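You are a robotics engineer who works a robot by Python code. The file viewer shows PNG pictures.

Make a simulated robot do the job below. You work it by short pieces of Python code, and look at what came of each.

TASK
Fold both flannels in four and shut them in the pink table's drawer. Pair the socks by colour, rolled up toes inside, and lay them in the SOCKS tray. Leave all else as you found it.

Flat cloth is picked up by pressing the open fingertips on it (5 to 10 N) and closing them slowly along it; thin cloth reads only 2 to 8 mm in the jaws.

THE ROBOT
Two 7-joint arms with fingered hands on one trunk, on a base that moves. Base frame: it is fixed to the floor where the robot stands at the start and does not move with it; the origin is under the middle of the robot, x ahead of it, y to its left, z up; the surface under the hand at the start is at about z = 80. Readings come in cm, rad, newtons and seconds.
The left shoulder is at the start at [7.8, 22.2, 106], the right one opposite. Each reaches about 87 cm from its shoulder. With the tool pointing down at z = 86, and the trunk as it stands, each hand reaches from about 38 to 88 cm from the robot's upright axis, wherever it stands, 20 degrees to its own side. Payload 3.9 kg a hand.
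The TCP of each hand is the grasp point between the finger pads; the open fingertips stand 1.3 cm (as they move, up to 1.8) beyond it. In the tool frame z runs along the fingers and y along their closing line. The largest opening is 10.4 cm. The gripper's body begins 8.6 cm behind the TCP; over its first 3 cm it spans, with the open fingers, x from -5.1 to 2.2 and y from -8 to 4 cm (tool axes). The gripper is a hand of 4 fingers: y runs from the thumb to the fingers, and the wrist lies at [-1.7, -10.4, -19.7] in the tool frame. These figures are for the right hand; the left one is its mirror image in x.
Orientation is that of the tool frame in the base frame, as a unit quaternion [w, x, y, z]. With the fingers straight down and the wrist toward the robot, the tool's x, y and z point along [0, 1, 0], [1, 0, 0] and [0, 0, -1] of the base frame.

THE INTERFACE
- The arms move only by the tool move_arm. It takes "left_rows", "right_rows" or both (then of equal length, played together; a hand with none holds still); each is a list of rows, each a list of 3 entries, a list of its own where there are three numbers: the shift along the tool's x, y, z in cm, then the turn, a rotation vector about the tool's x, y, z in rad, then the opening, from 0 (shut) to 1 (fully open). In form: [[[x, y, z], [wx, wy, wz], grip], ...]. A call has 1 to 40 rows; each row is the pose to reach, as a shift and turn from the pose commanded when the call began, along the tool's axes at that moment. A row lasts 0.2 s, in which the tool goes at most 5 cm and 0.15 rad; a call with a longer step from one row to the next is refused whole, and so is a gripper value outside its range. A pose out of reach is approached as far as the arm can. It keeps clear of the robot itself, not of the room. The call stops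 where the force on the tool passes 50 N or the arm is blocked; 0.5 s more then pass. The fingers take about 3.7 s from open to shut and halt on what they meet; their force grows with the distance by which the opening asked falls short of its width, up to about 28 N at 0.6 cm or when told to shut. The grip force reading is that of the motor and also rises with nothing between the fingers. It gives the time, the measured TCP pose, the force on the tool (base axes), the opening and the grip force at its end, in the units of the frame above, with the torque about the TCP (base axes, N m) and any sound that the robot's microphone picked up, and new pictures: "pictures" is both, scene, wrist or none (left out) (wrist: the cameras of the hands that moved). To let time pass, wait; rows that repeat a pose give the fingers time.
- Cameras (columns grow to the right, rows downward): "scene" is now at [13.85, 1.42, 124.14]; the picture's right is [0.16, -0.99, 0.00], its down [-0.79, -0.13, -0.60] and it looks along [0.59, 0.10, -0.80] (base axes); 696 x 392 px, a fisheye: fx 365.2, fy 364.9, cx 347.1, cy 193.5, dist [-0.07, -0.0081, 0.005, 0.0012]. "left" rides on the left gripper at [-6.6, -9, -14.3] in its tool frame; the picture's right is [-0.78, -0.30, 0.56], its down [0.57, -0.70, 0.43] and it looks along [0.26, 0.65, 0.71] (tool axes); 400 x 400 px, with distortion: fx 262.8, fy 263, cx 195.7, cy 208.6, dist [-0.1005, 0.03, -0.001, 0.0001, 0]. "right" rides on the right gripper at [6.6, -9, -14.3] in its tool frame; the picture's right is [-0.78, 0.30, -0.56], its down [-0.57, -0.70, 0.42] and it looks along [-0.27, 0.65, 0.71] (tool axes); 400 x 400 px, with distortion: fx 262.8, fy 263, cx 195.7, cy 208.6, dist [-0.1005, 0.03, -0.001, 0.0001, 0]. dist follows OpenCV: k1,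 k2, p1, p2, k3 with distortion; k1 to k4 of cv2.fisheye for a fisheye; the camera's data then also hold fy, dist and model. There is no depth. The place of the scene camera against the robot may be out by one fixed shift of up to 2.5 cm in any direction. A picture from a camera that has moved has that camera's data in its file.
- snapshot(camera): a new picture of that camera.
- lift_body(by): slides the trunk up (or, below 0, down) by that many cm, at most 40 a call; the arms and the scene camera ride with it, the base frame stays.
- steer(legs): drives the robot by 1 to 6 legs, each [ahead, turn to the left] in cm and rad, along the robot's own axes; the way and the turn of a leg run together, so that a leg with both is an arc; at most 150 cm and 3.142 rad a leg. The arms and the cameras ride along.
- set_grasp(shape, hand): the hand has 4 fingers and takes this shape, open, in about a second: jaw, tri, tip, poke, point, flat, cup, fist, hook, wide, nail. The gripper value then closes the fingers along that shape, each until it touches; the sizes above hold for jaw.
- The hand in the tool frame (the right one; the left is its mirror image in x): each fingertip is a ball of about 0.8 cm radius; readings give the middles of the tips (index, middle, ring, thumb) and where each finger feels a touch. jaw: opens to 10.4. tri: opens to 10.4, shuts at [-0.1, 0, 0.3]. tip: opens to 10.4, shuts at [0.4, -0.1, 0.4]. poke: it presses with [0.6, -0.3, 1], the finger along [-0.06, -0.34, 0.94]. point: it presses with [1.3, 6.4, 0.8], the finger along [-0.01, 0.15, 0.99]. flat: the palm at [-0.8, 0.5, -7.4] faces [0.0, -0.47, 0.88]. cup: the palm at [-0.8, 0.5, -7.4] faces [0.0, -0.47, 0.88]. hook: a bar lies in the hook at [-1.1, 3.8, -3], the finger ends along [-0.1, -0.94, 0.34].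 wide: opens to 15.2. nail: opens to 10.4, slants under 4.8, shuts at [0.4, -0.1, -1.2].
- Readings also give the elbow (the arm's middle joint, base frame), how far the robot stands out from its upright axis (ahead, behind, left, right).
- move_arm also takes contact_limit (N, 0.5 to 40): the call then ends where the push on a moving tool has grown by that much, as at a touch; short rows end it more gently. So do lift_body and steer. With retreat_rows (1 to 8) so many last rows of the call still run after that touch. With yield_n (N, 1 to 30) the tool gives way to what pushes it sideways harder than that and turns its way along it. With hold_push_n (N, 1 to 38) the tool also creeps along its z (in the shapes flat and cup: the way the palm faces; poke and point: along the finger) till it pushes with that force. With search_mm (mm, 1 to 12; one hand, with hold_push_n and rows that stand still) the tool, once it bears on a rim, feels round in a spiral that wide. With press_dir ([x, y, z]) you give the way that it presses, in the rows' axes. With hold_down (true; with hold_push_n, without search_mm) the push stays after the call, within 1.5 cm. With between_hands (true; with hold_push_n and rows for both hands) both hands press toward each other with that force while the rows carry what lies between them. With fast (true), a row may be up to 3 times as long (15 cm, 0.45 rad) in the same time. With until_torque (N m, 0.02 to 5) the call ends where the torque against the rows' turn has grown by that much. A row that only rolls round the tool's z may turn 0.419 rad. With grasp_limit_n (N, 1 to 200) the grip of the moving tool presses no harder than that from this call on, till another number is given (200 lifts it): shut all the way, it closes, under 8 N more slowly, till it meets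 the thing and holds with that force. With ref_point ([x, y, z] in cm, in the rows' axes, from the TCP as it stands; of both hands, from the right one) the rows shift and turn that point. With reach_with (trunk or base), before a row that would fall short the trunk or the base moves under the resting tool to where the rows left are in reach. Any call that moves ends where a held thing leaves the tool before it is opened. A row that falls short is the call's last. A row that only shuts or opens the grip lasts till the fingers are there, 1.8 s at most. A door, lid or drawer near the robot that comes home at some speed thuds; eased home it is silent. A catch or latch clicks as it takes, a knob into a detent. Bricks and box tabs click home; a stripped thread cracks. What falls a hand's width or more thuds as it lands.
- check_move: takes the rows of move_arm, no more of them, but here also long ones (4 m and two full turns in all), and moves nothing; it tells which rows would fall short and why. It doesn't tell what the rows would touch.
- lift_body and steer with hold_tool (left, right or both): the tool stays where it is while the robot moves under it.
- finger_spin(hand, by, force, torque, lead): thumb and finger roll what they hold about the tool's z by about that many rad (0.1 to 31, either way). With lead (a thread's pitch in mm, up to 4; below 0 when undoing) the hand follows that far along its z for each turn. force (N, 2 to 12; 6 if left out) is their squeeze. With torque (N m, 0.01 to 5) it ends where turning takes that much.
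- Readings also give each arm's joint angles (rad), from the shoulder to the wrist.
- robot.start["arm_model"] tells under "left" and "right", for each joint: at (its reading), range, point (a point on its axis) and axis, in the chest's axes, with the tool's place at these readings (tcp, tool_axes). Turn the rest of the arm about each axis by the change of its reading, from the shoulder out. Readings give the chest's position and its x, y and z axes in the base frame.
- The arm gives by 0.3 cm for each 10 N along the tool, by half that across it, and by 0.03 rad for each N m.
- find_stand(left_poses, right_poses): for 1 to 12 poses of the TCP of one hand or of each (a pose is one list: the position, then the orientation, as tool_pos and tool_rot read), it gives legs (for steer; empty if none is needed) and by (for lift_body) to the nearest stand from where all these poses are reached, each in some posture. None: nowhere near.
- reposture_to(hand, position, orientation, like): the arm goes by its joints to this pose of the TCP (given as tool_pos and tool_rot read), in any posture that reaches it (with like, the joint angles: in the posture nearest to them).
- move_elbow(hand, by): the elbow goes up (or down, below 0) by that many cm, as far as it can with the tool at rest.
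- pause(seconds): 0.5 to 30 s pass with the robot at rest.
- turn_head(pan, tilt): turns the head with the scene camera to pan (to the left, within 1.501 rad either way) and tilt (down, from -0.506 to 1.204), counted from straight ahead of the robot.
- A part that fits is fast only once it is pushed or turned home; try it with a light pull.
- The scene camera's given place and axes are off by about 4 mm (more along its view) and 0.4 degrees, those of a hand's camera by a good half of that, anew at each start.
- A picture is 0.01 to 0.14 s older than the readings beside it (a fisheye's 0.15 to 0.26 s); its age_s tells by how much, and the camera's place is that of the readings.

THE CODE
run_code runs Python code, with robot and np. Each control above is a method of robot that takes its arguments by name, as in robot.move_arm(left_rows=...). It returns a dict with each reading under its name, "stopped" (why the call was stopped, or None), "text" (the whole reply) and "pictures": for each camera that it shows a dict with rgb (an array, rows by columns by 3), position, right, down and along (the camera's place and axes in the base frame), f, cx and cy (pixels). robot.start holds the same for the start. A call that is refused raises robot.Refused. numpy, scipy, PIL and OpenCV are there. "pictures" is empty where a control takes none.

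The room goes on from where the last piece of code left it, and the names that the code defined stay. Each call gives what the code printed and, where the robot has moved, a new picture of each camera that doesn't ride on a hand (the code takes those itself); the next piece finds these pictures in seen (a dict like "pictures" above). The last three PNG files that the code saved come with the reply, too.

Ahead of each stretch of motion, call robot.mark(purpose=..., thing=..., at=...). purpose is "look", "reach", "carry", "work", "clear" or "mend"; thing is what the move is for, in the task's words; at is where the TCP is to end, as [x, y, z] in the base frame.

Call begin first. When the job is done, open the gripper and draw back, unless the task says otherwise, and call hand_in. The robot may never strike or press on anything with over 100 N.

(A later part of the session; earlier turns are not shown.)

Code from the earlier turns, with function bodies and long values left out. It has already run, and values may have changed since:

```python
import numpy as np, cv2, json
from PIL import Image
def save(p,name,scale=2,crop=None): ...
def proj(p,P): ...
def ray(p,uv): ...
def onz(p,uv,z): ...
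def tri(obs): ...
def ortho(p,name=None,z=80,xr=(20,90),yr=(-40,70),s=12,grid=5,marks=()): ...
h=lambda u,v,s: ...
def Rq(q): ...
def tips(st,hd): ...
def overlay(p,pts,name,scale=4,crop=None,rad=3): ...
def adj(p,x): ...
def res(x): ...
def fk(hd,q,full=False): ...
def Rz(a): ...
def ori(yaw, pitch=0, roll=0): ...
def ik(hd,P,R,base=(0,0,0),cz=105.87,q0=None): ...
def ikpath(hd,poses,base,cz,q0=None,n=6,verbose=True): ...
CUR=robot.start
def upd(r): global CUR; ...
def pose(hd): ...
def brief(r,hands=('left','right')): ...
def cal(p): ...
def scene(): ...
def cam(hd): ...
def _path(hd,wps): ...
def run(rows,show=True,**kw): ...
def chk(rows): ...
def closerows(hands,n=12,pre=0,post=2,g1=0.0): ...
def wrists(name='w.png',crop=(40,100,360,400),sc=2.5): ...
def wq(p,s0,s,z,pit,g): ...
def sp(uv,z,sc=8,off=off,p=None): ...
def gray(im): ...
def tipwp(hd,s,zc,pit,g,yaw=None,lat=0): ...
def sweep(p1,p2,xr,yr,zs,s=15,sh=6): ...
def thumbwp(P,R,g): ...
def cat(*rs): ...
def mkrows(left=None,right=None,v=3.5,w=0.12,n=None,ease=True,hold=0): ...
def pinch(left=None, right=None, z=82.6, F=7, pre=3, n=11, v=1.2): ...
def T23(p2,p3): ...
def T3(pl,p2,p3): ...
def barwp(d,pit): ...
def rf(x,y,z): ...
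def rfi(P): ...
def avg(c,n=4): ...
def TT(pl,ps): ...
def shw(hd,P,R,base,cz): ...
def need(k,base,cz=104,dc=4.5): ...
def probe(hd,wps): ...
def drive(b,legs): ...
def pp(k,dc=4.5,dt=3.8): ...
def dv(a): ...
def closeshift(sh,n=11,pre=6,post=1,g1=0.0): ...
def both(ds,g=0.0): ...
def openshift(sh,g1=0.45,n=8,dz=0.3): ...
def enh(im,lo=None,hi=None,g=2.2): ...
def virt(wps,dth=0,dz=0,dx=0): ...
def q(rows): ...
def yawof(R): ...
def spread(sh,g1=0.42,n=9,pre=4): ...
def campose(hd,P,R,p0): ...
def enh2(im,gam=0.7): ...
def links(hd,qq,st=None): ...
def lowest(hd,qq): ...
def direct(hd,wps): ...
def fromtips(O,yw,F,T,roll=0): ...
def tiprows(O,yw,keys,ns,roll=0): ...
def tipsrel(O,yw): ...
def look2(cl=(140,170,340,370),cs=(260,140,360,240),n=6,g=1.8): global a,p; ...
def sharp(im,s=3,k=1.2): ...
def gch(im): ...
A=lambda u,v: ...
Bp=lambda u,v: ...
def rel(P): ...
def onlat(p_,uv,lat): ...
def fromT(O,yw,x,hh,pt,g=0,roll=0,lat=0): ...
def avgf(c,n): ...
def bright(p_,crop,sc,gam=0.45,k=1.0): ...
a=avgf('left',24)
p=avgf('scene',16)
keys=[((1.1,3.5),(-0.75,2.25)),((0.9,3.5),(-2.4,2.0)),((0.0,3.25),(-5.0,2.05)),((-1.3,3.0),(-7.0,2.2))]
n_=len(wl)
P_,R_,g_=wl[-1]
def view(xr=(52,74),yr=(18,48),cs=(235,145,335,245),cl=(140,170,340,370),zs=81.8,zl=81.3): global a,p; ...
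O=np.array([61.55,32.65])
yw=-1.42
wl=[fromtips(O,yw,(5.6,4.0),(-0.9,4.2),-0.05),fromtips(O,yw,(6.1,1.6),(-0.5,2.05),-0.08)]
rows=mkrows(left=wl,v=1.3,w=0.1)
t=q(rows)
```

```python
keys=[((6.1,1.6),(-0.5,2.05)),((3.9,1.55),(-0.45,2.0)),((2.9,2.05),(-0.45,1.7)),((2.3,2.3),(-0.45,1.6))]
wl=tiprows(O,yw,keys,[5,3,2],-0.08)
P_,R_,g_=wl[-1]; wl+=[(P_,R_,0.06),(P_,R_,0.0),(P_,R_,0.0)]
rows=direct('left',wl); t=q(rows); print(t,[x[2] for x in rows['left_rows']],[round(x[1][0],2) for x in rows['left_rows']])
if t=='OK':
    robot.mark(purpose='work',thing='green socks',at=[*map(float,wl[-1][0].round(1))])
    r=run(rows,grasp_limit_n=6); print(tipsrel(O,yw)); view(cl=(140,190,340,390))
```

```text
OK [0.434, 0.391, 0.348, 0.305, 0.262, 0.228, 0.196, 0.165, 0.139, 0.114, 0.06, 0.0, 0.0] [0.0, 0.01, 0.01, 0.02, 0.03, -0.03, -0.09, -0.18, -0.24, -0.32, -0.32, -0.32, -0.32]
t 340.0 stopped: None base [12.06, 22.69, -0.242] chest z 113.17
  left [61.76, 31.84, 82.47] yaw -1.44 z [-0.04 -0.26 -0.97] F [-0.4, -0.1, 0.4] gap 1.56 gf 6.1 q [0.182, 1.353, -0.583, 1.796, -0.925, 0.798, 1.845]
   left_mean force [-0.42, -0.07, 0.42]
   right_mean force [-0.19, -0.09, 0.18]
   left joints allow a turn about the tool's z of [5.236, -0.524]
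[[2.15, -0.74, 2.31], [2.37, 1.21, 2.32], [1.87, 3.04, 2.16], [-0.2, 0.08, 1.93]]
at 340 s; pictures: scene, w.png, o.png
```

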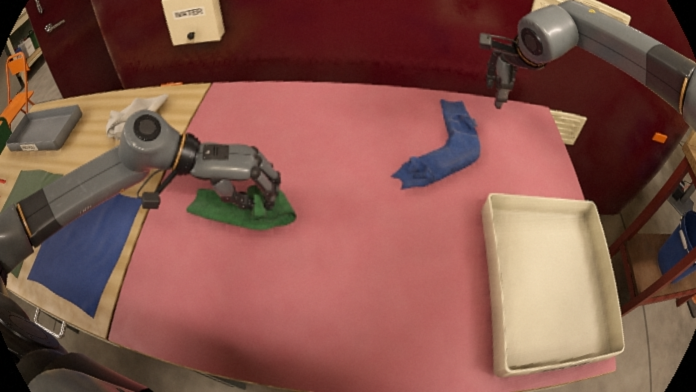

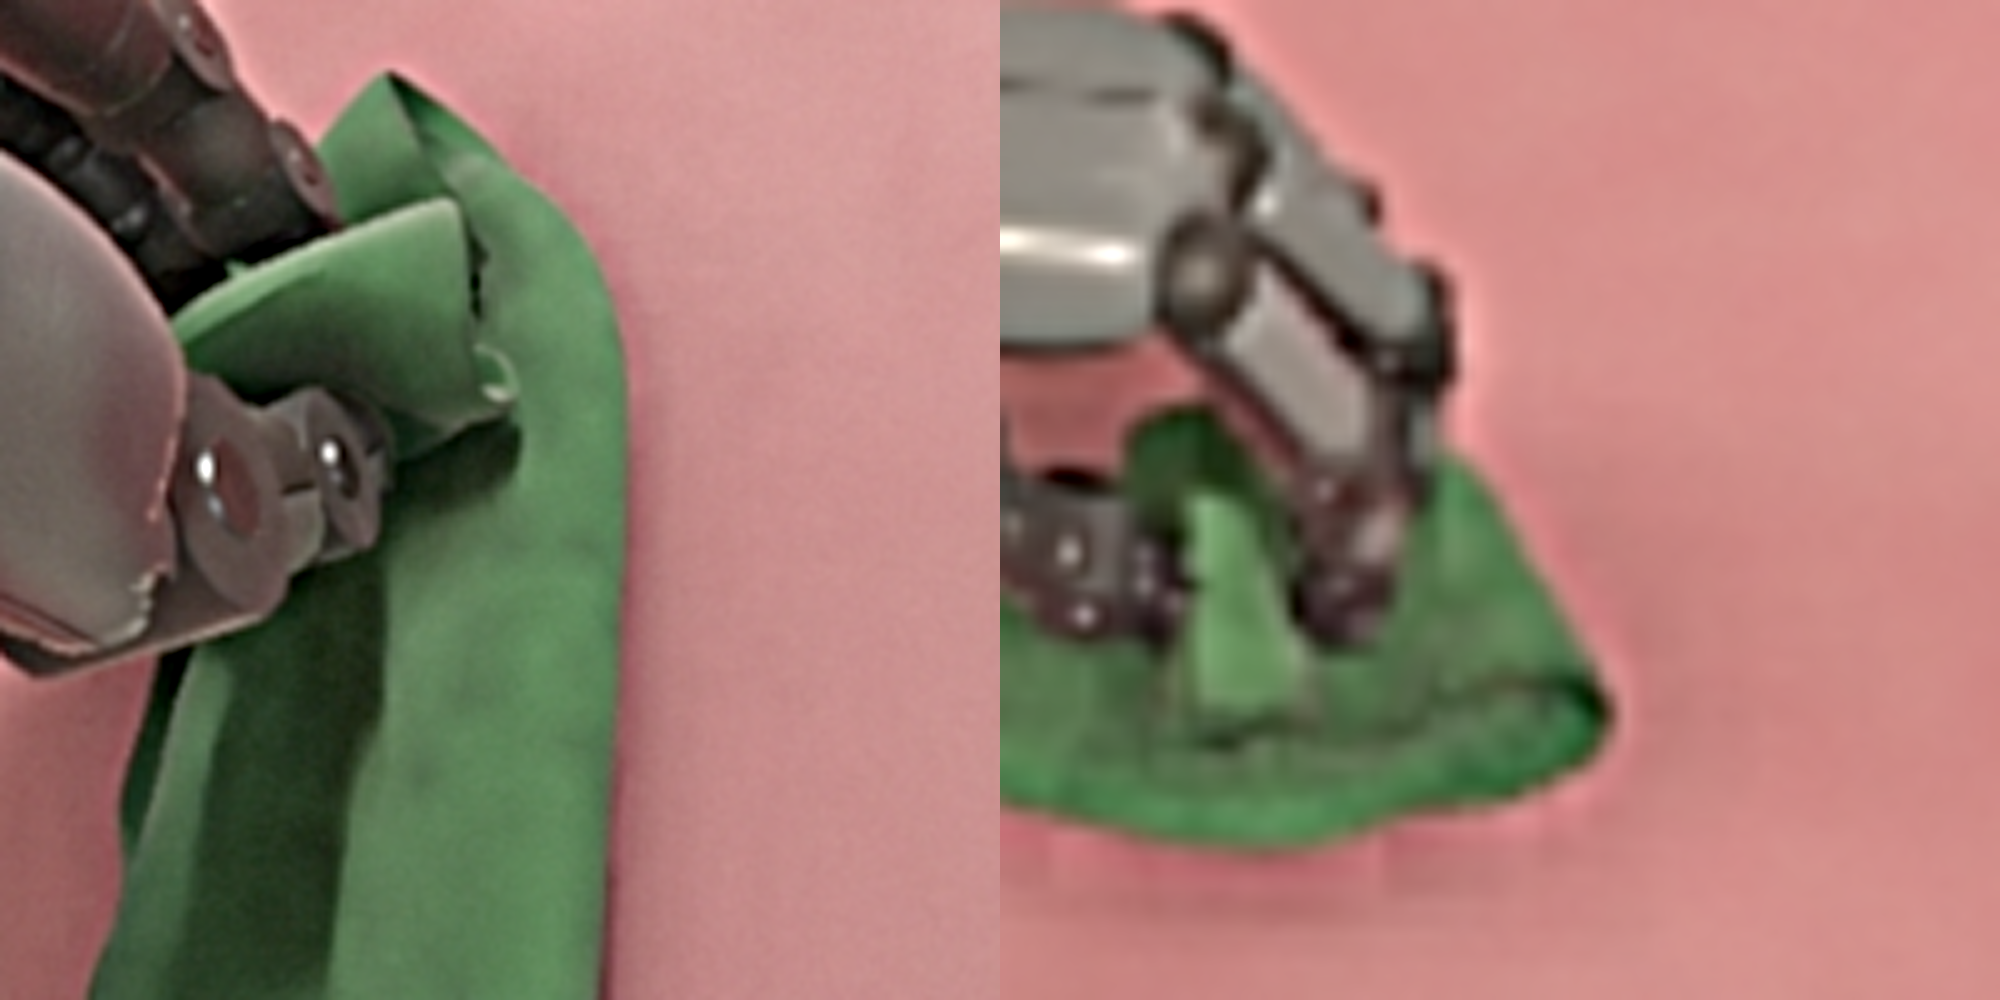

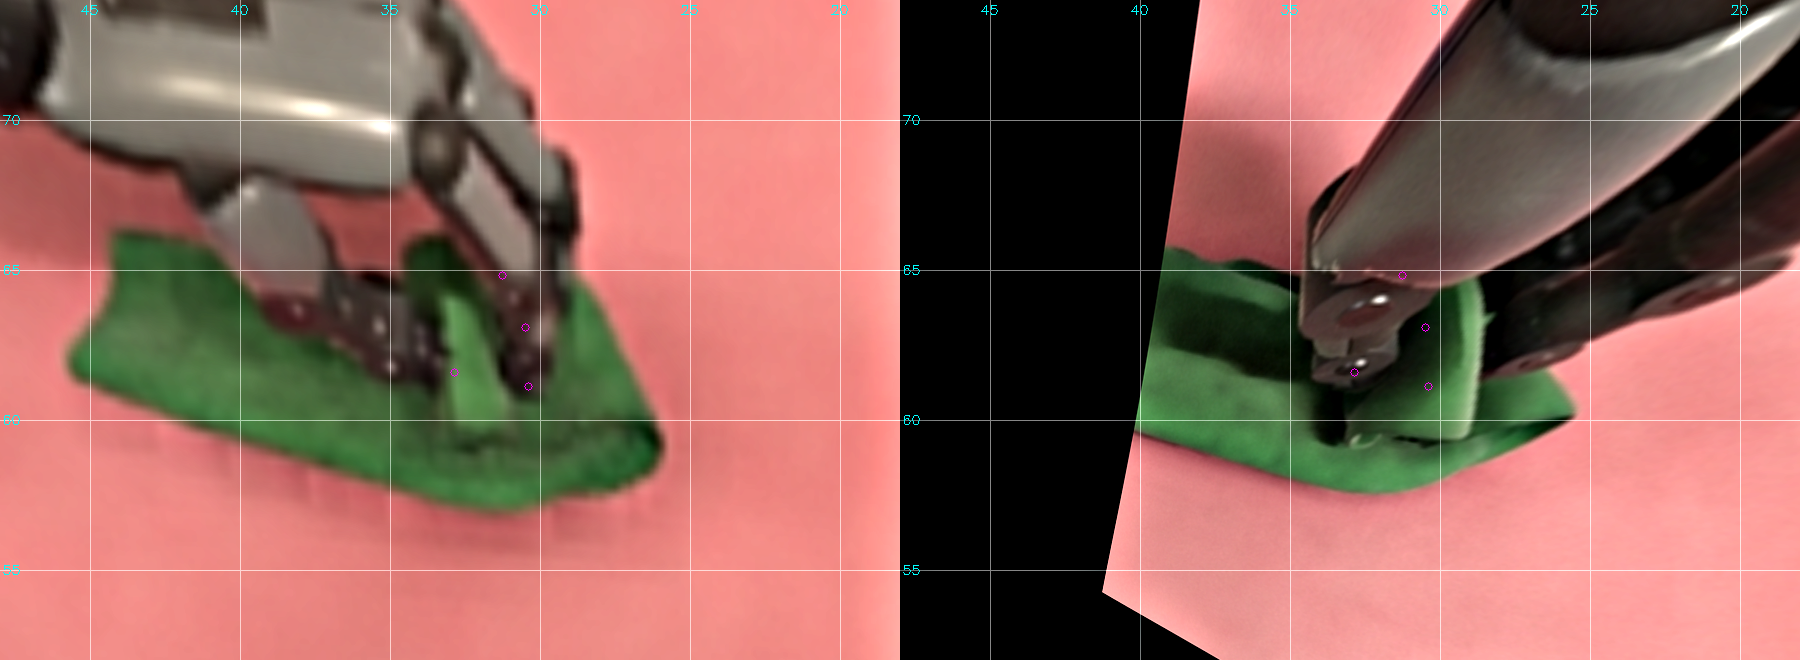

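```python
wl=[((61.3,31.7,83.2),ori(-1.58,0.47,-0.04),0),((60.95,31.8,82.8),ori(-1.7,0.62),0)]
rows=mkrows(left=wl,v=0.8,w=0.09); t=q(rows); print(t,len(rows['left_rows']))
if t=='OK':
    robot.mark(purpose='work',thing='green socks',at=[60.9,31.8,82.8])
    r=run(rows); print(lowest('left',CUR['left_joint angles']))
    O=pose('left')[0][:2].copy(); yw=-1.7; print(tipsrel(O,yw)); view(cl=(140,190,340,390))
```

```text
OK 8
t 342.1 stopped: None base [12.06, 22.69, -0.242] chest z 113.17
  left [60.96, 31.74, 82.8] yaw -1.70 z [-0.07 -0.58 -0.81] F [-0.5, 0.2, 0.2] gap 1.53 gf 6.3 q [0.084, 1.122, -0.476, 1.595, -0.674, 1.124, 1.339]
   left joints allow a turn about the tool's z of [4.712, -3.491]
(np.float64(2.4), array([-0.19,  0.32, -0.93]), np.float64(99.7))
[[1.26, -0.8, 3.06], [1.32, 1.07, 3.16], [0.86, 2.98, 3.03], [-0.84, -0.01, 1.92]]
at 344 s; pictures: scene, w.png, o.png
```

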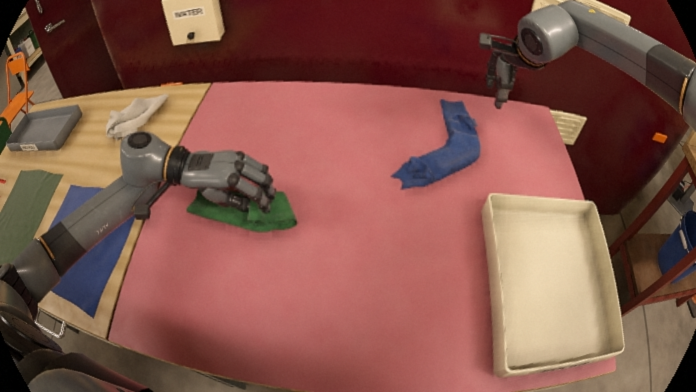

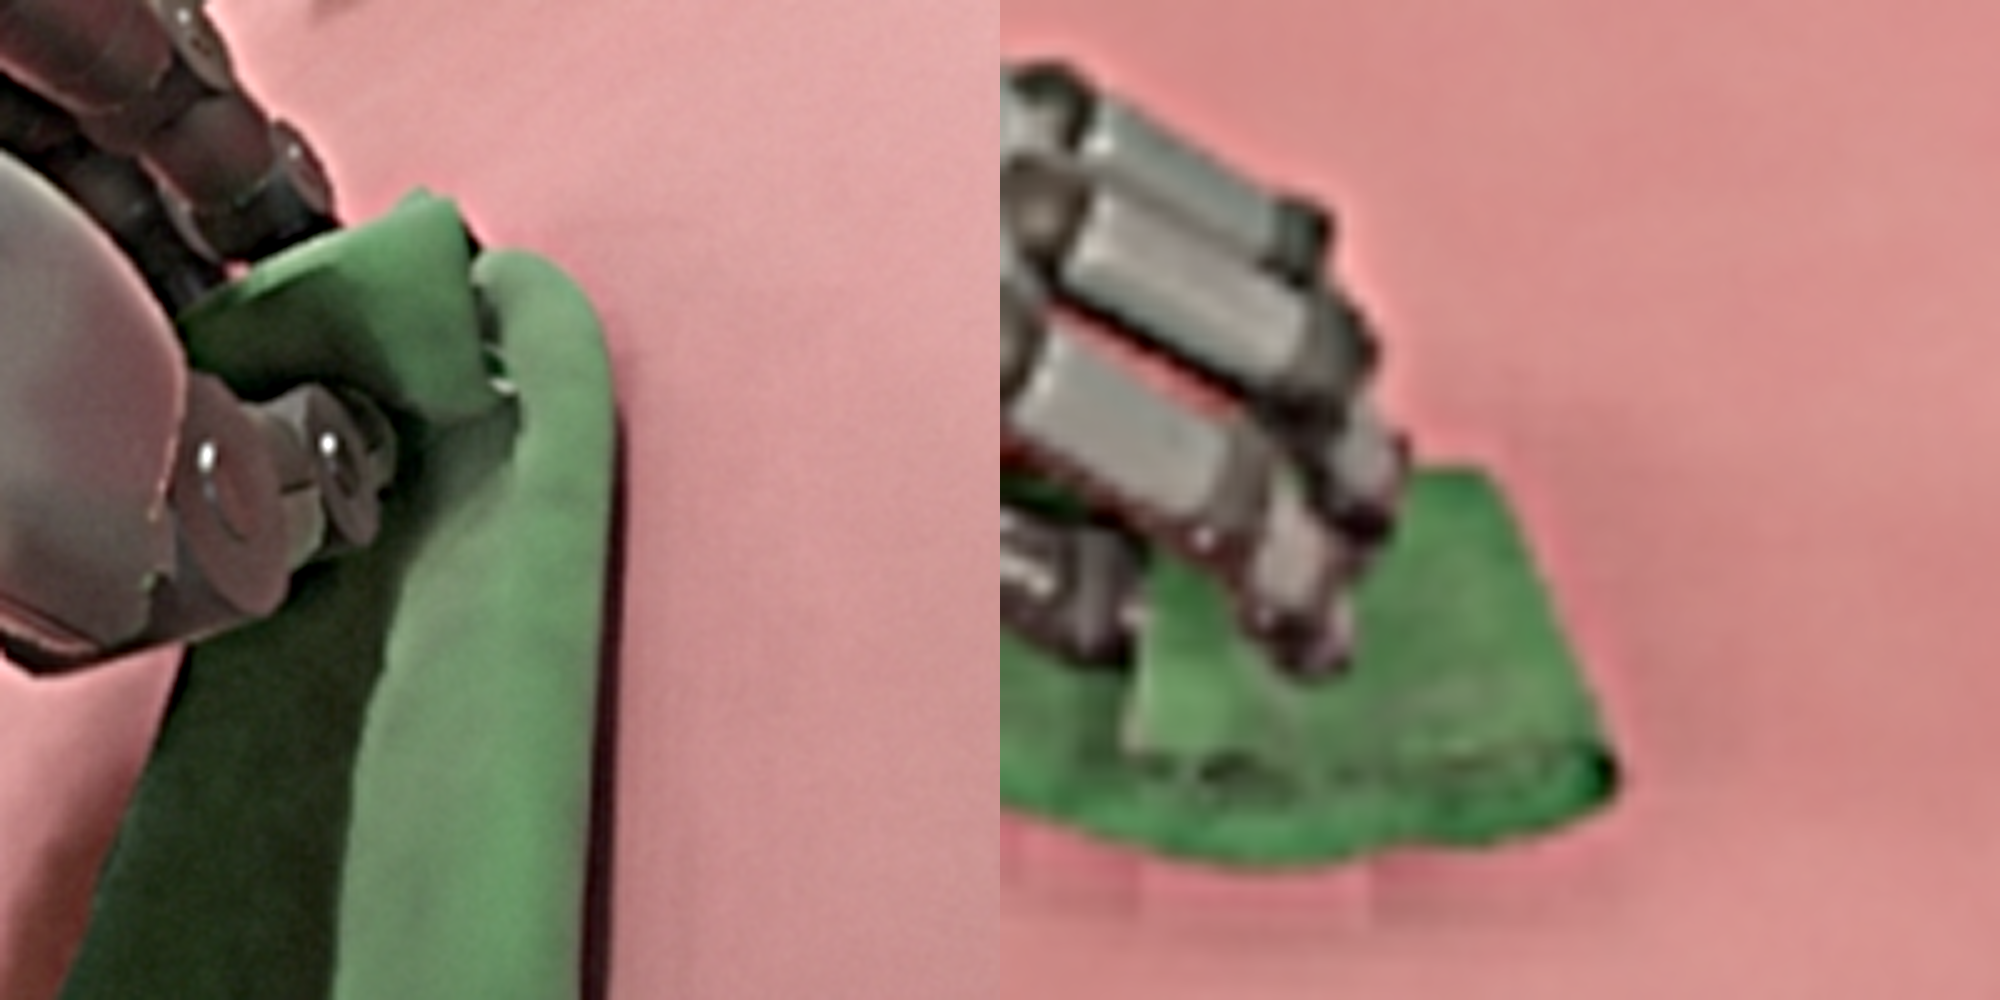

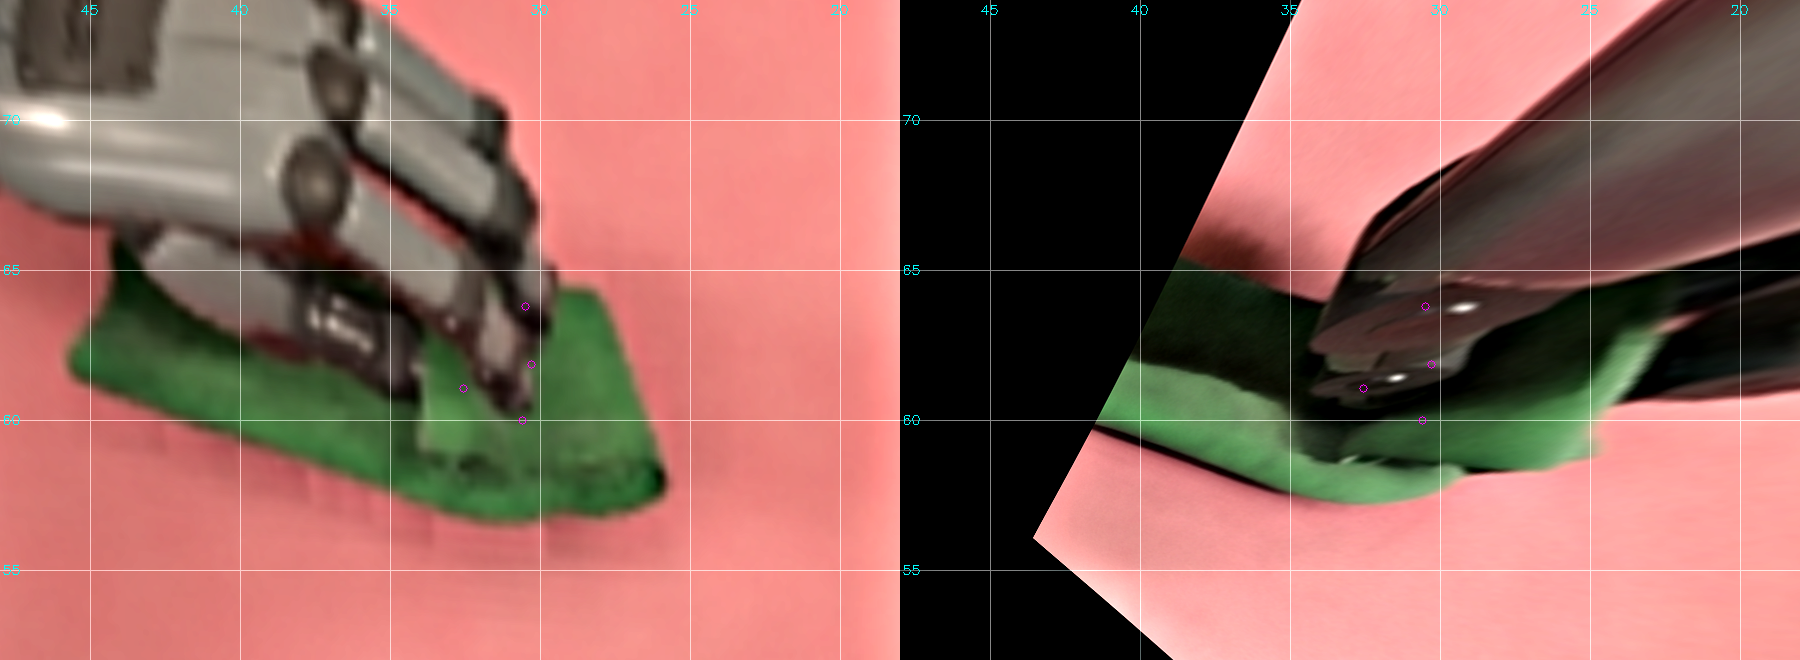

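```python
keys=[((1.25,3.2),(-0.9,1.85)),((1.05,3.25),(-2.6,1.7)),((0.3,3.25),(-4.9,1.8)),((-1.0,3.15),(-6.2,2.0))]
wl=tiprows(O,yw,keys,[4,3,3])
P_,R_,g_=wl[-1]; wl+=[(P_+[0,0,dz],R_,g_) for dz in (0.5,1.5,2.2)]
rows=direct('left',wl); t=q(rows); print(t,[x[2] for x in rows['left_rows']],[round(x[1][0],2) for x in rows['left_rows']])
if t=='OK':
    robot.mark(purpose='clear',thing='green socks',at=[*map(float,wl[-1][0].round(1))])
    r=run(rows); print(tipsrel(O,yw)); view(yr=(20,50),cs=(225,145,325,245))
```

```text
OK [0.119, 0.153, 0.188, 0.223, 0.268, 0.314, 0.36, 0.358, 0.356, 0.353, 0.353, 0.353, 0.353] [0.11, 0.16, 0.19, 0.22, 0.27, 0.31, 0.35, 0.36, 0.38, 0.4, 0.4, 0.4, 0.4]
t 349.5 stopped: None base [12.06, 22.69, -0.242] chest z 113.17
  left [61.43, 35.35, 85.37] yaw -1.70 z [-0.03 -0.21 -0.98] F [-0.5, 0.1, 0.3] gap 3.54 gf 0.0 q [0.216, 1.407, -0.531, 1.744, -0.876, 1.056, 1.635]
   left joints allow a turn about the tool's z of [4.887, -0.873]
[[-1.1, -0.89, 5.36], [-0.93, 1.14, 5.36], [-1.0, 3.09, 5.68], [-6.21, -0.07, 4.34]]
at 350 s; pictures: scene, w.png, o.png
```

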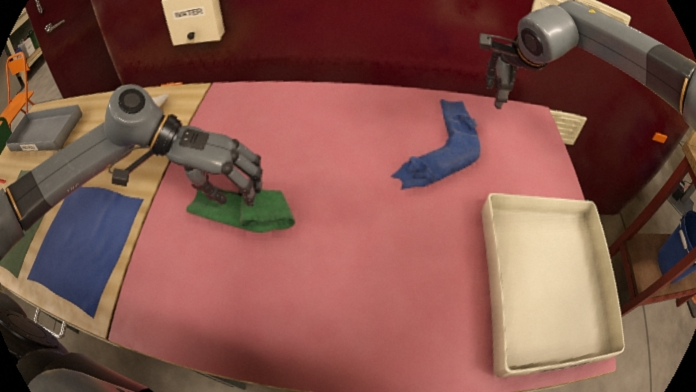

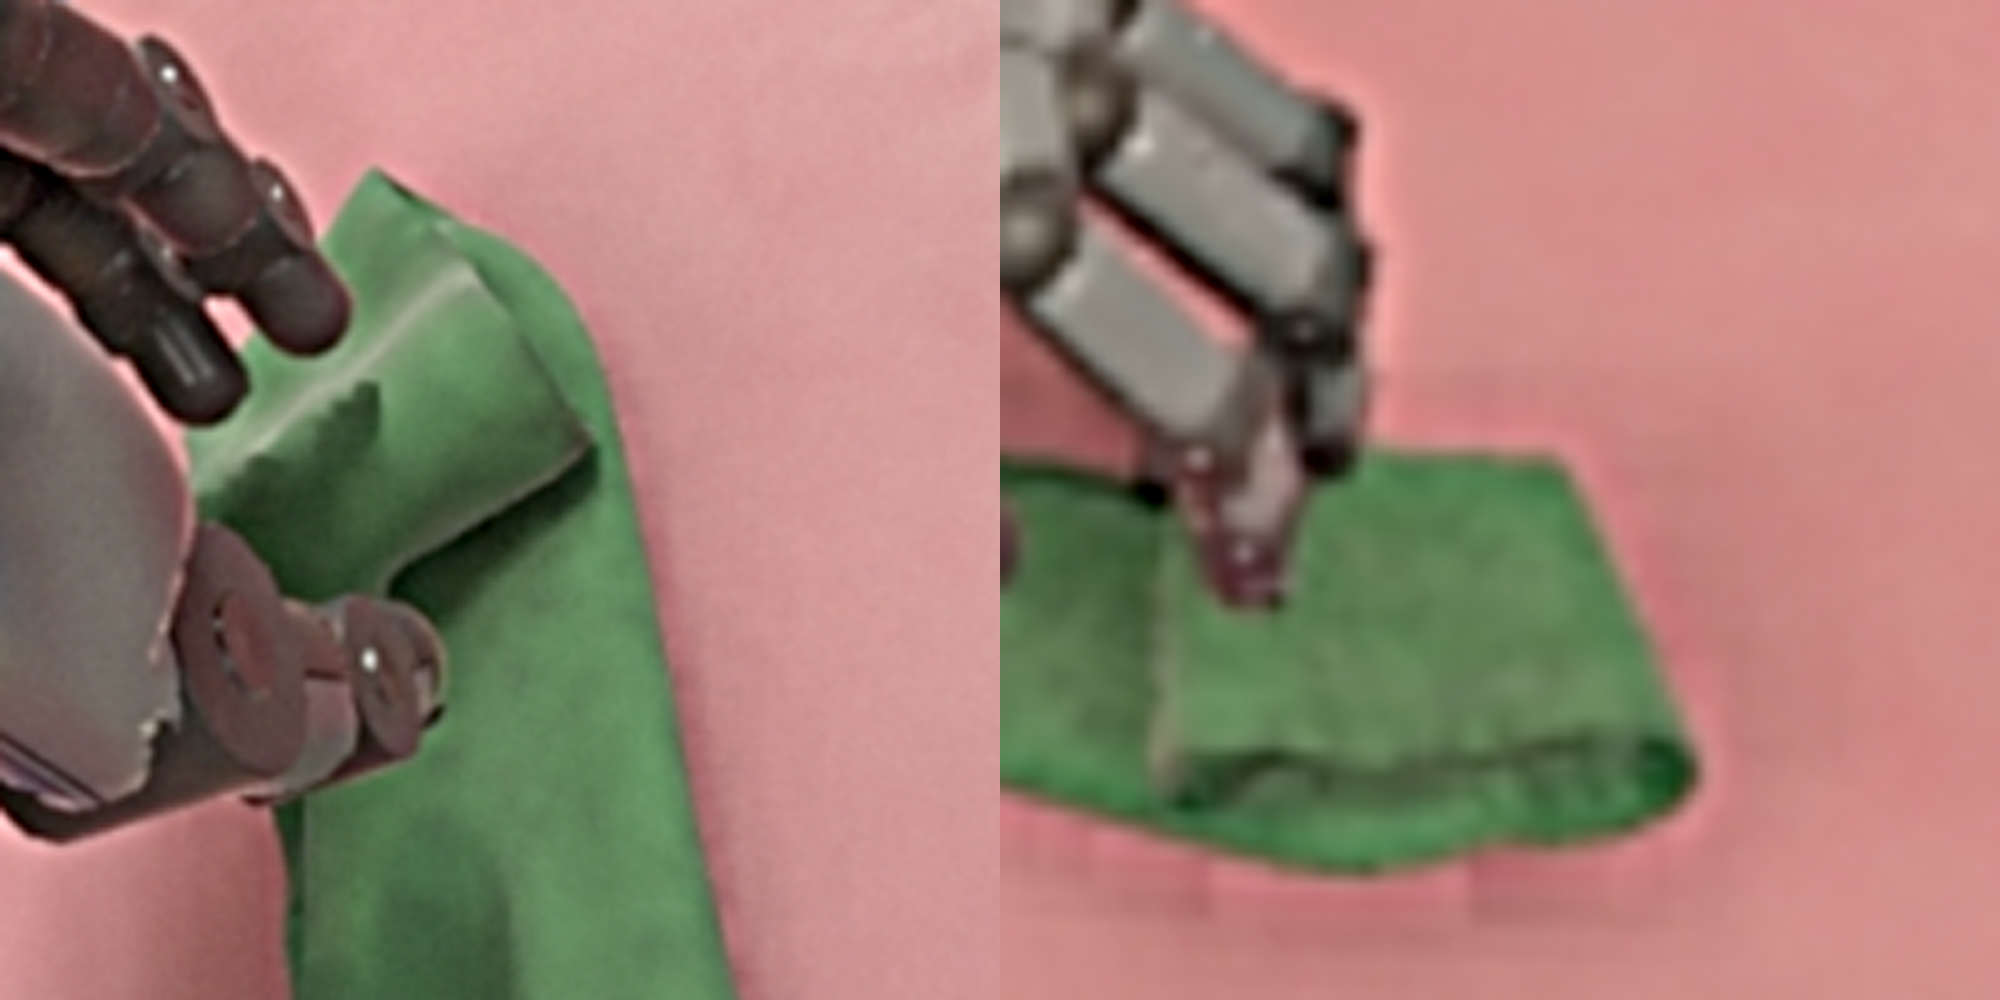

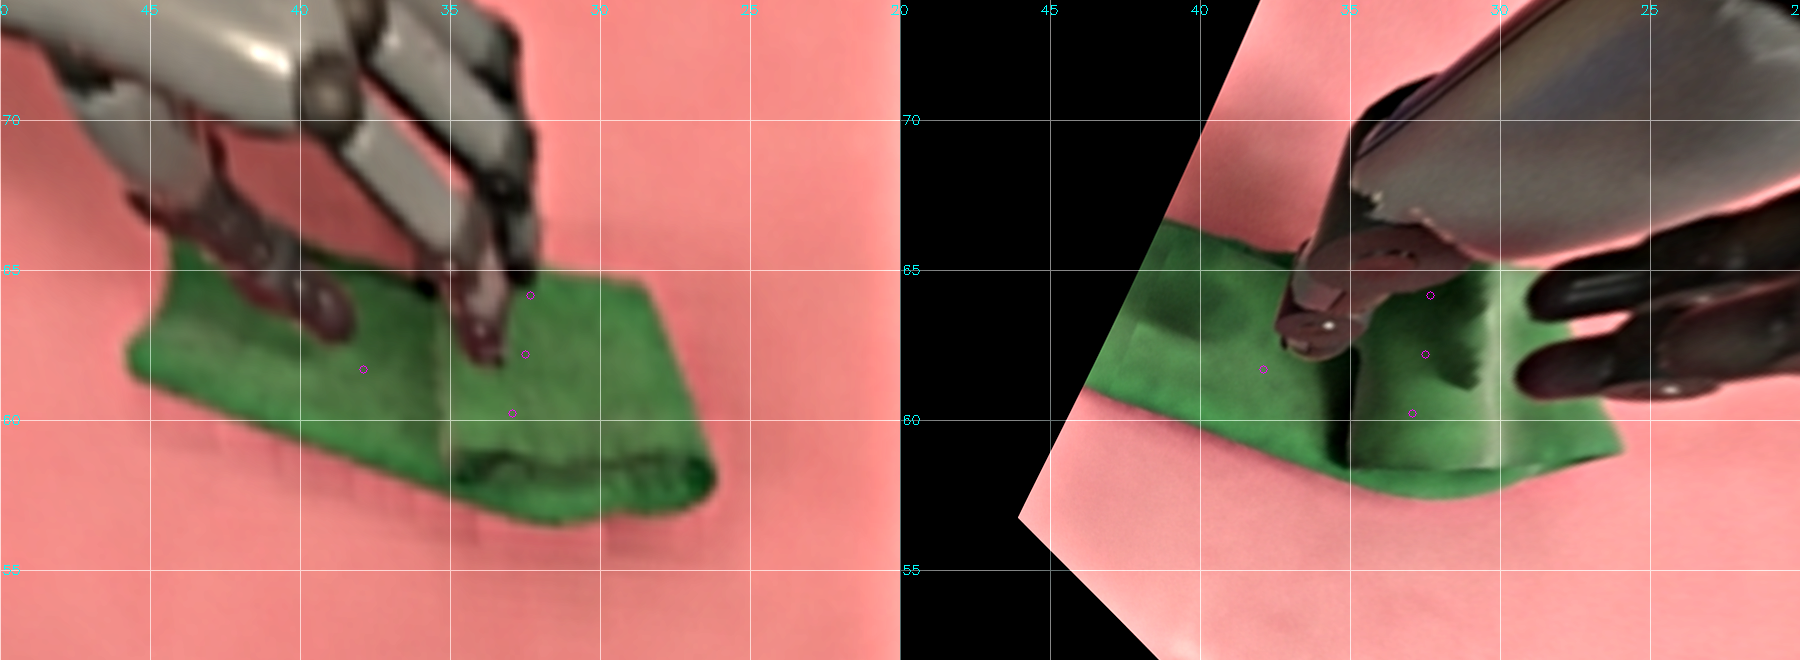

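```python
O=np.array([60.6,35.1]); yw=-1.3
wl=[fromtips(O,yw-0.2,(3.8,4.9),(-1.8,3.0)),fromtips(O,yw,(4.6,4.4),(-1.1,2.0)),fromtips(O,yw,(6.8,4.4),(1.1,2.0)),fromtips(O,yw,(9.0,4.4),(3.3,2.0))]
rows=mkrows(left=wl,v=0.9,w=0.1); t=q(rows); print(t,len(rows['left_rows']))
if t=='OK':
    robot.mark(purpose='mend',thing='green socks',at=[*map(float,wl[-1][0].round(1))])
    r=run(rows); print(tipsrel(O,yw)); view(yr=(18,48),cs=(235,145,335,245),cl=(140,190,340,390))
```

```text
OK 23
t 354.5 stopped: None base [12.06, 22.69, -0.242] chest z 113.11
  left [62.2, 29.32, 83.73] yaw -1.30 z [ 0.1  -0.37 -0.92] F [-0.5, 0.1, 0.2] gap 4.29 gf 0.1 q [0.038, 1.337, -0.504, 1.916, -0.864, 0.543, 1.794]
   left joints allow a turn about the tool's z of [6.283, -0.524]
[[8.91, -0.87, 4.34], [8.97, 1.08, 4.35], [8.82, 3.18, 4.61], [3.29, -0.02, 2.04]]
at 355 s; pictures: scene, w.png, o.png
```

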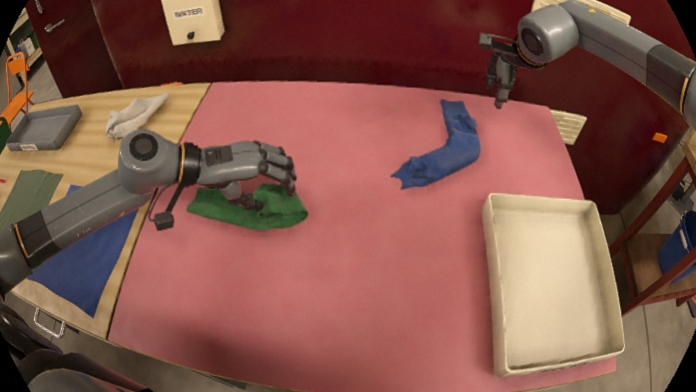

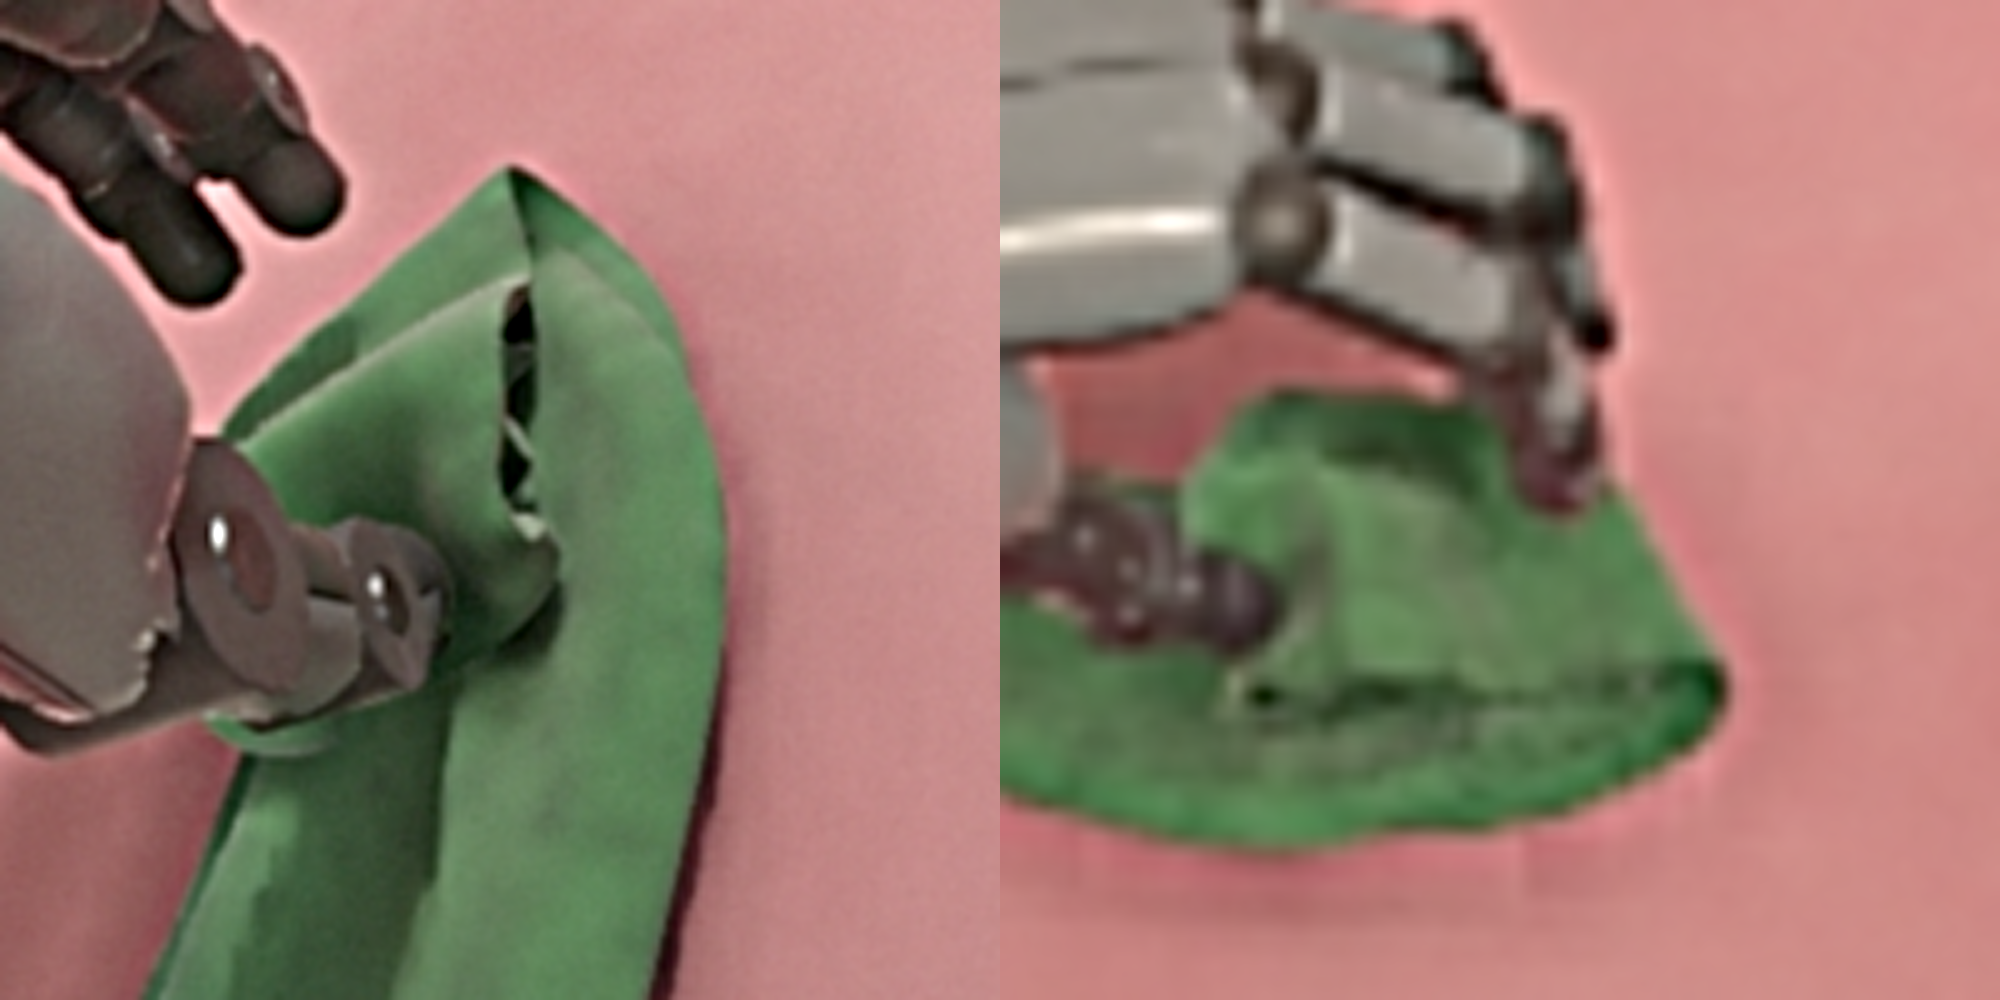

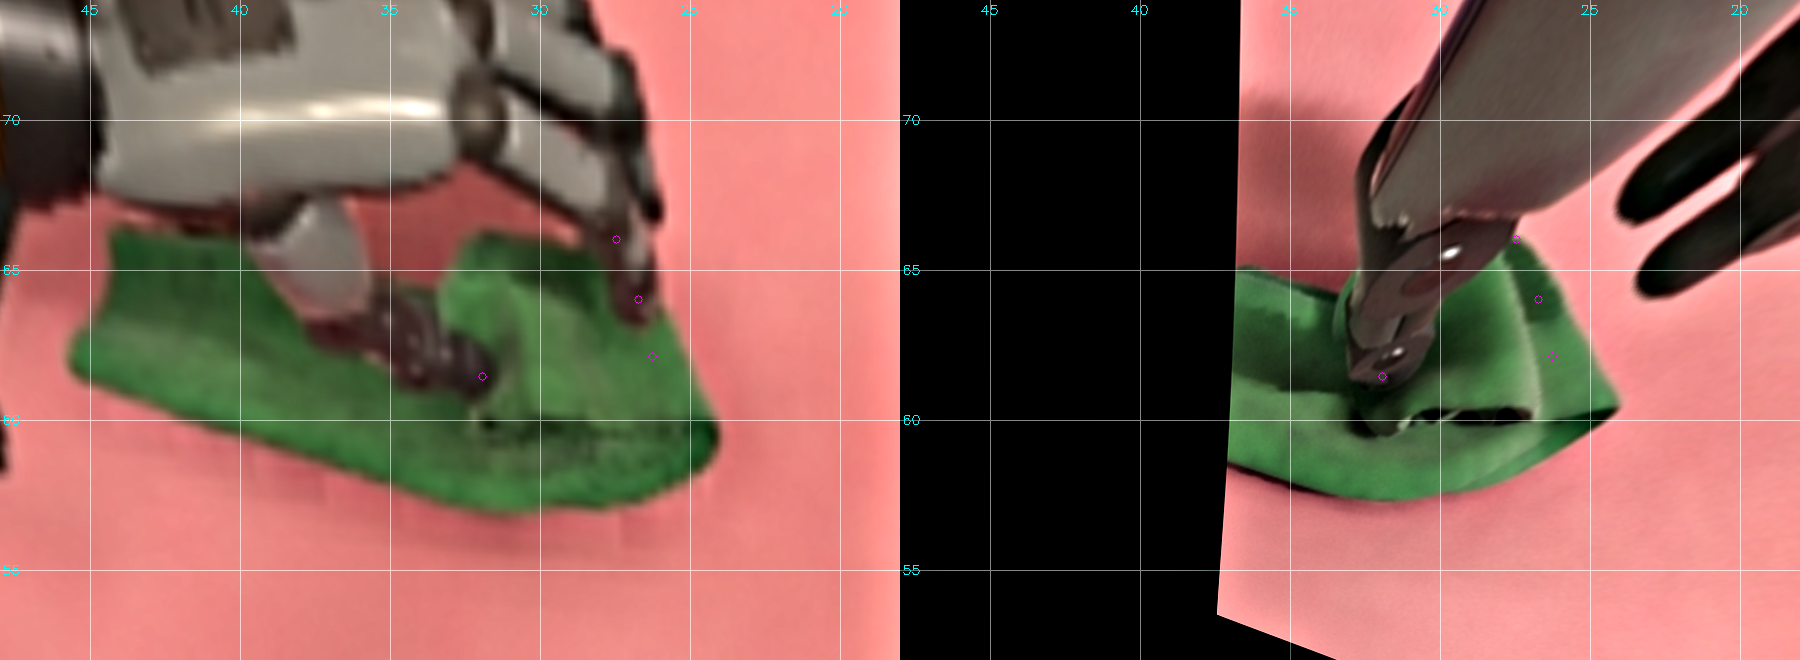

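```python
O=np.array([60.55,29.7]); yw=-1.2
wl=[fromtips(O,yw,(6.6,4.2),(0,1.95))]
rows=mkrows(left=wl,v=0.6,w=0.1); t=q(rows); print(t,len(rows['left_rows']))
if t=='OK':
    r=run(rows); print(tipsrel(O,yw)); view(yr=(18,48),cs=(235,145,335,245),cl=(140,190,340,390))
```

```text
OK 7
t 356.2 stopped: None base [12.06, 22.69, -0.242] chest z 113.11
  left [61.69, 26.79, 83.64] yaw -1.21 z [ 0.12 -0.3  -0.94] F [-0.4, 0.2, 0.3] gap 5.16 gf 0.0 q [0.225, 1.422, -0.703, 1.995, -1.044, 0.367, 2.103]
   left joints allow a turn about the tool's z of [6.283, -0.175]
[[6.53, -1.04, 4.19], [6.45, 1.03, 4.17], [6.34, 3.18, 4.53], [-0.07, 0.11, 2.07]]
at 356 s; pictures: scene, w.png, o.png
```

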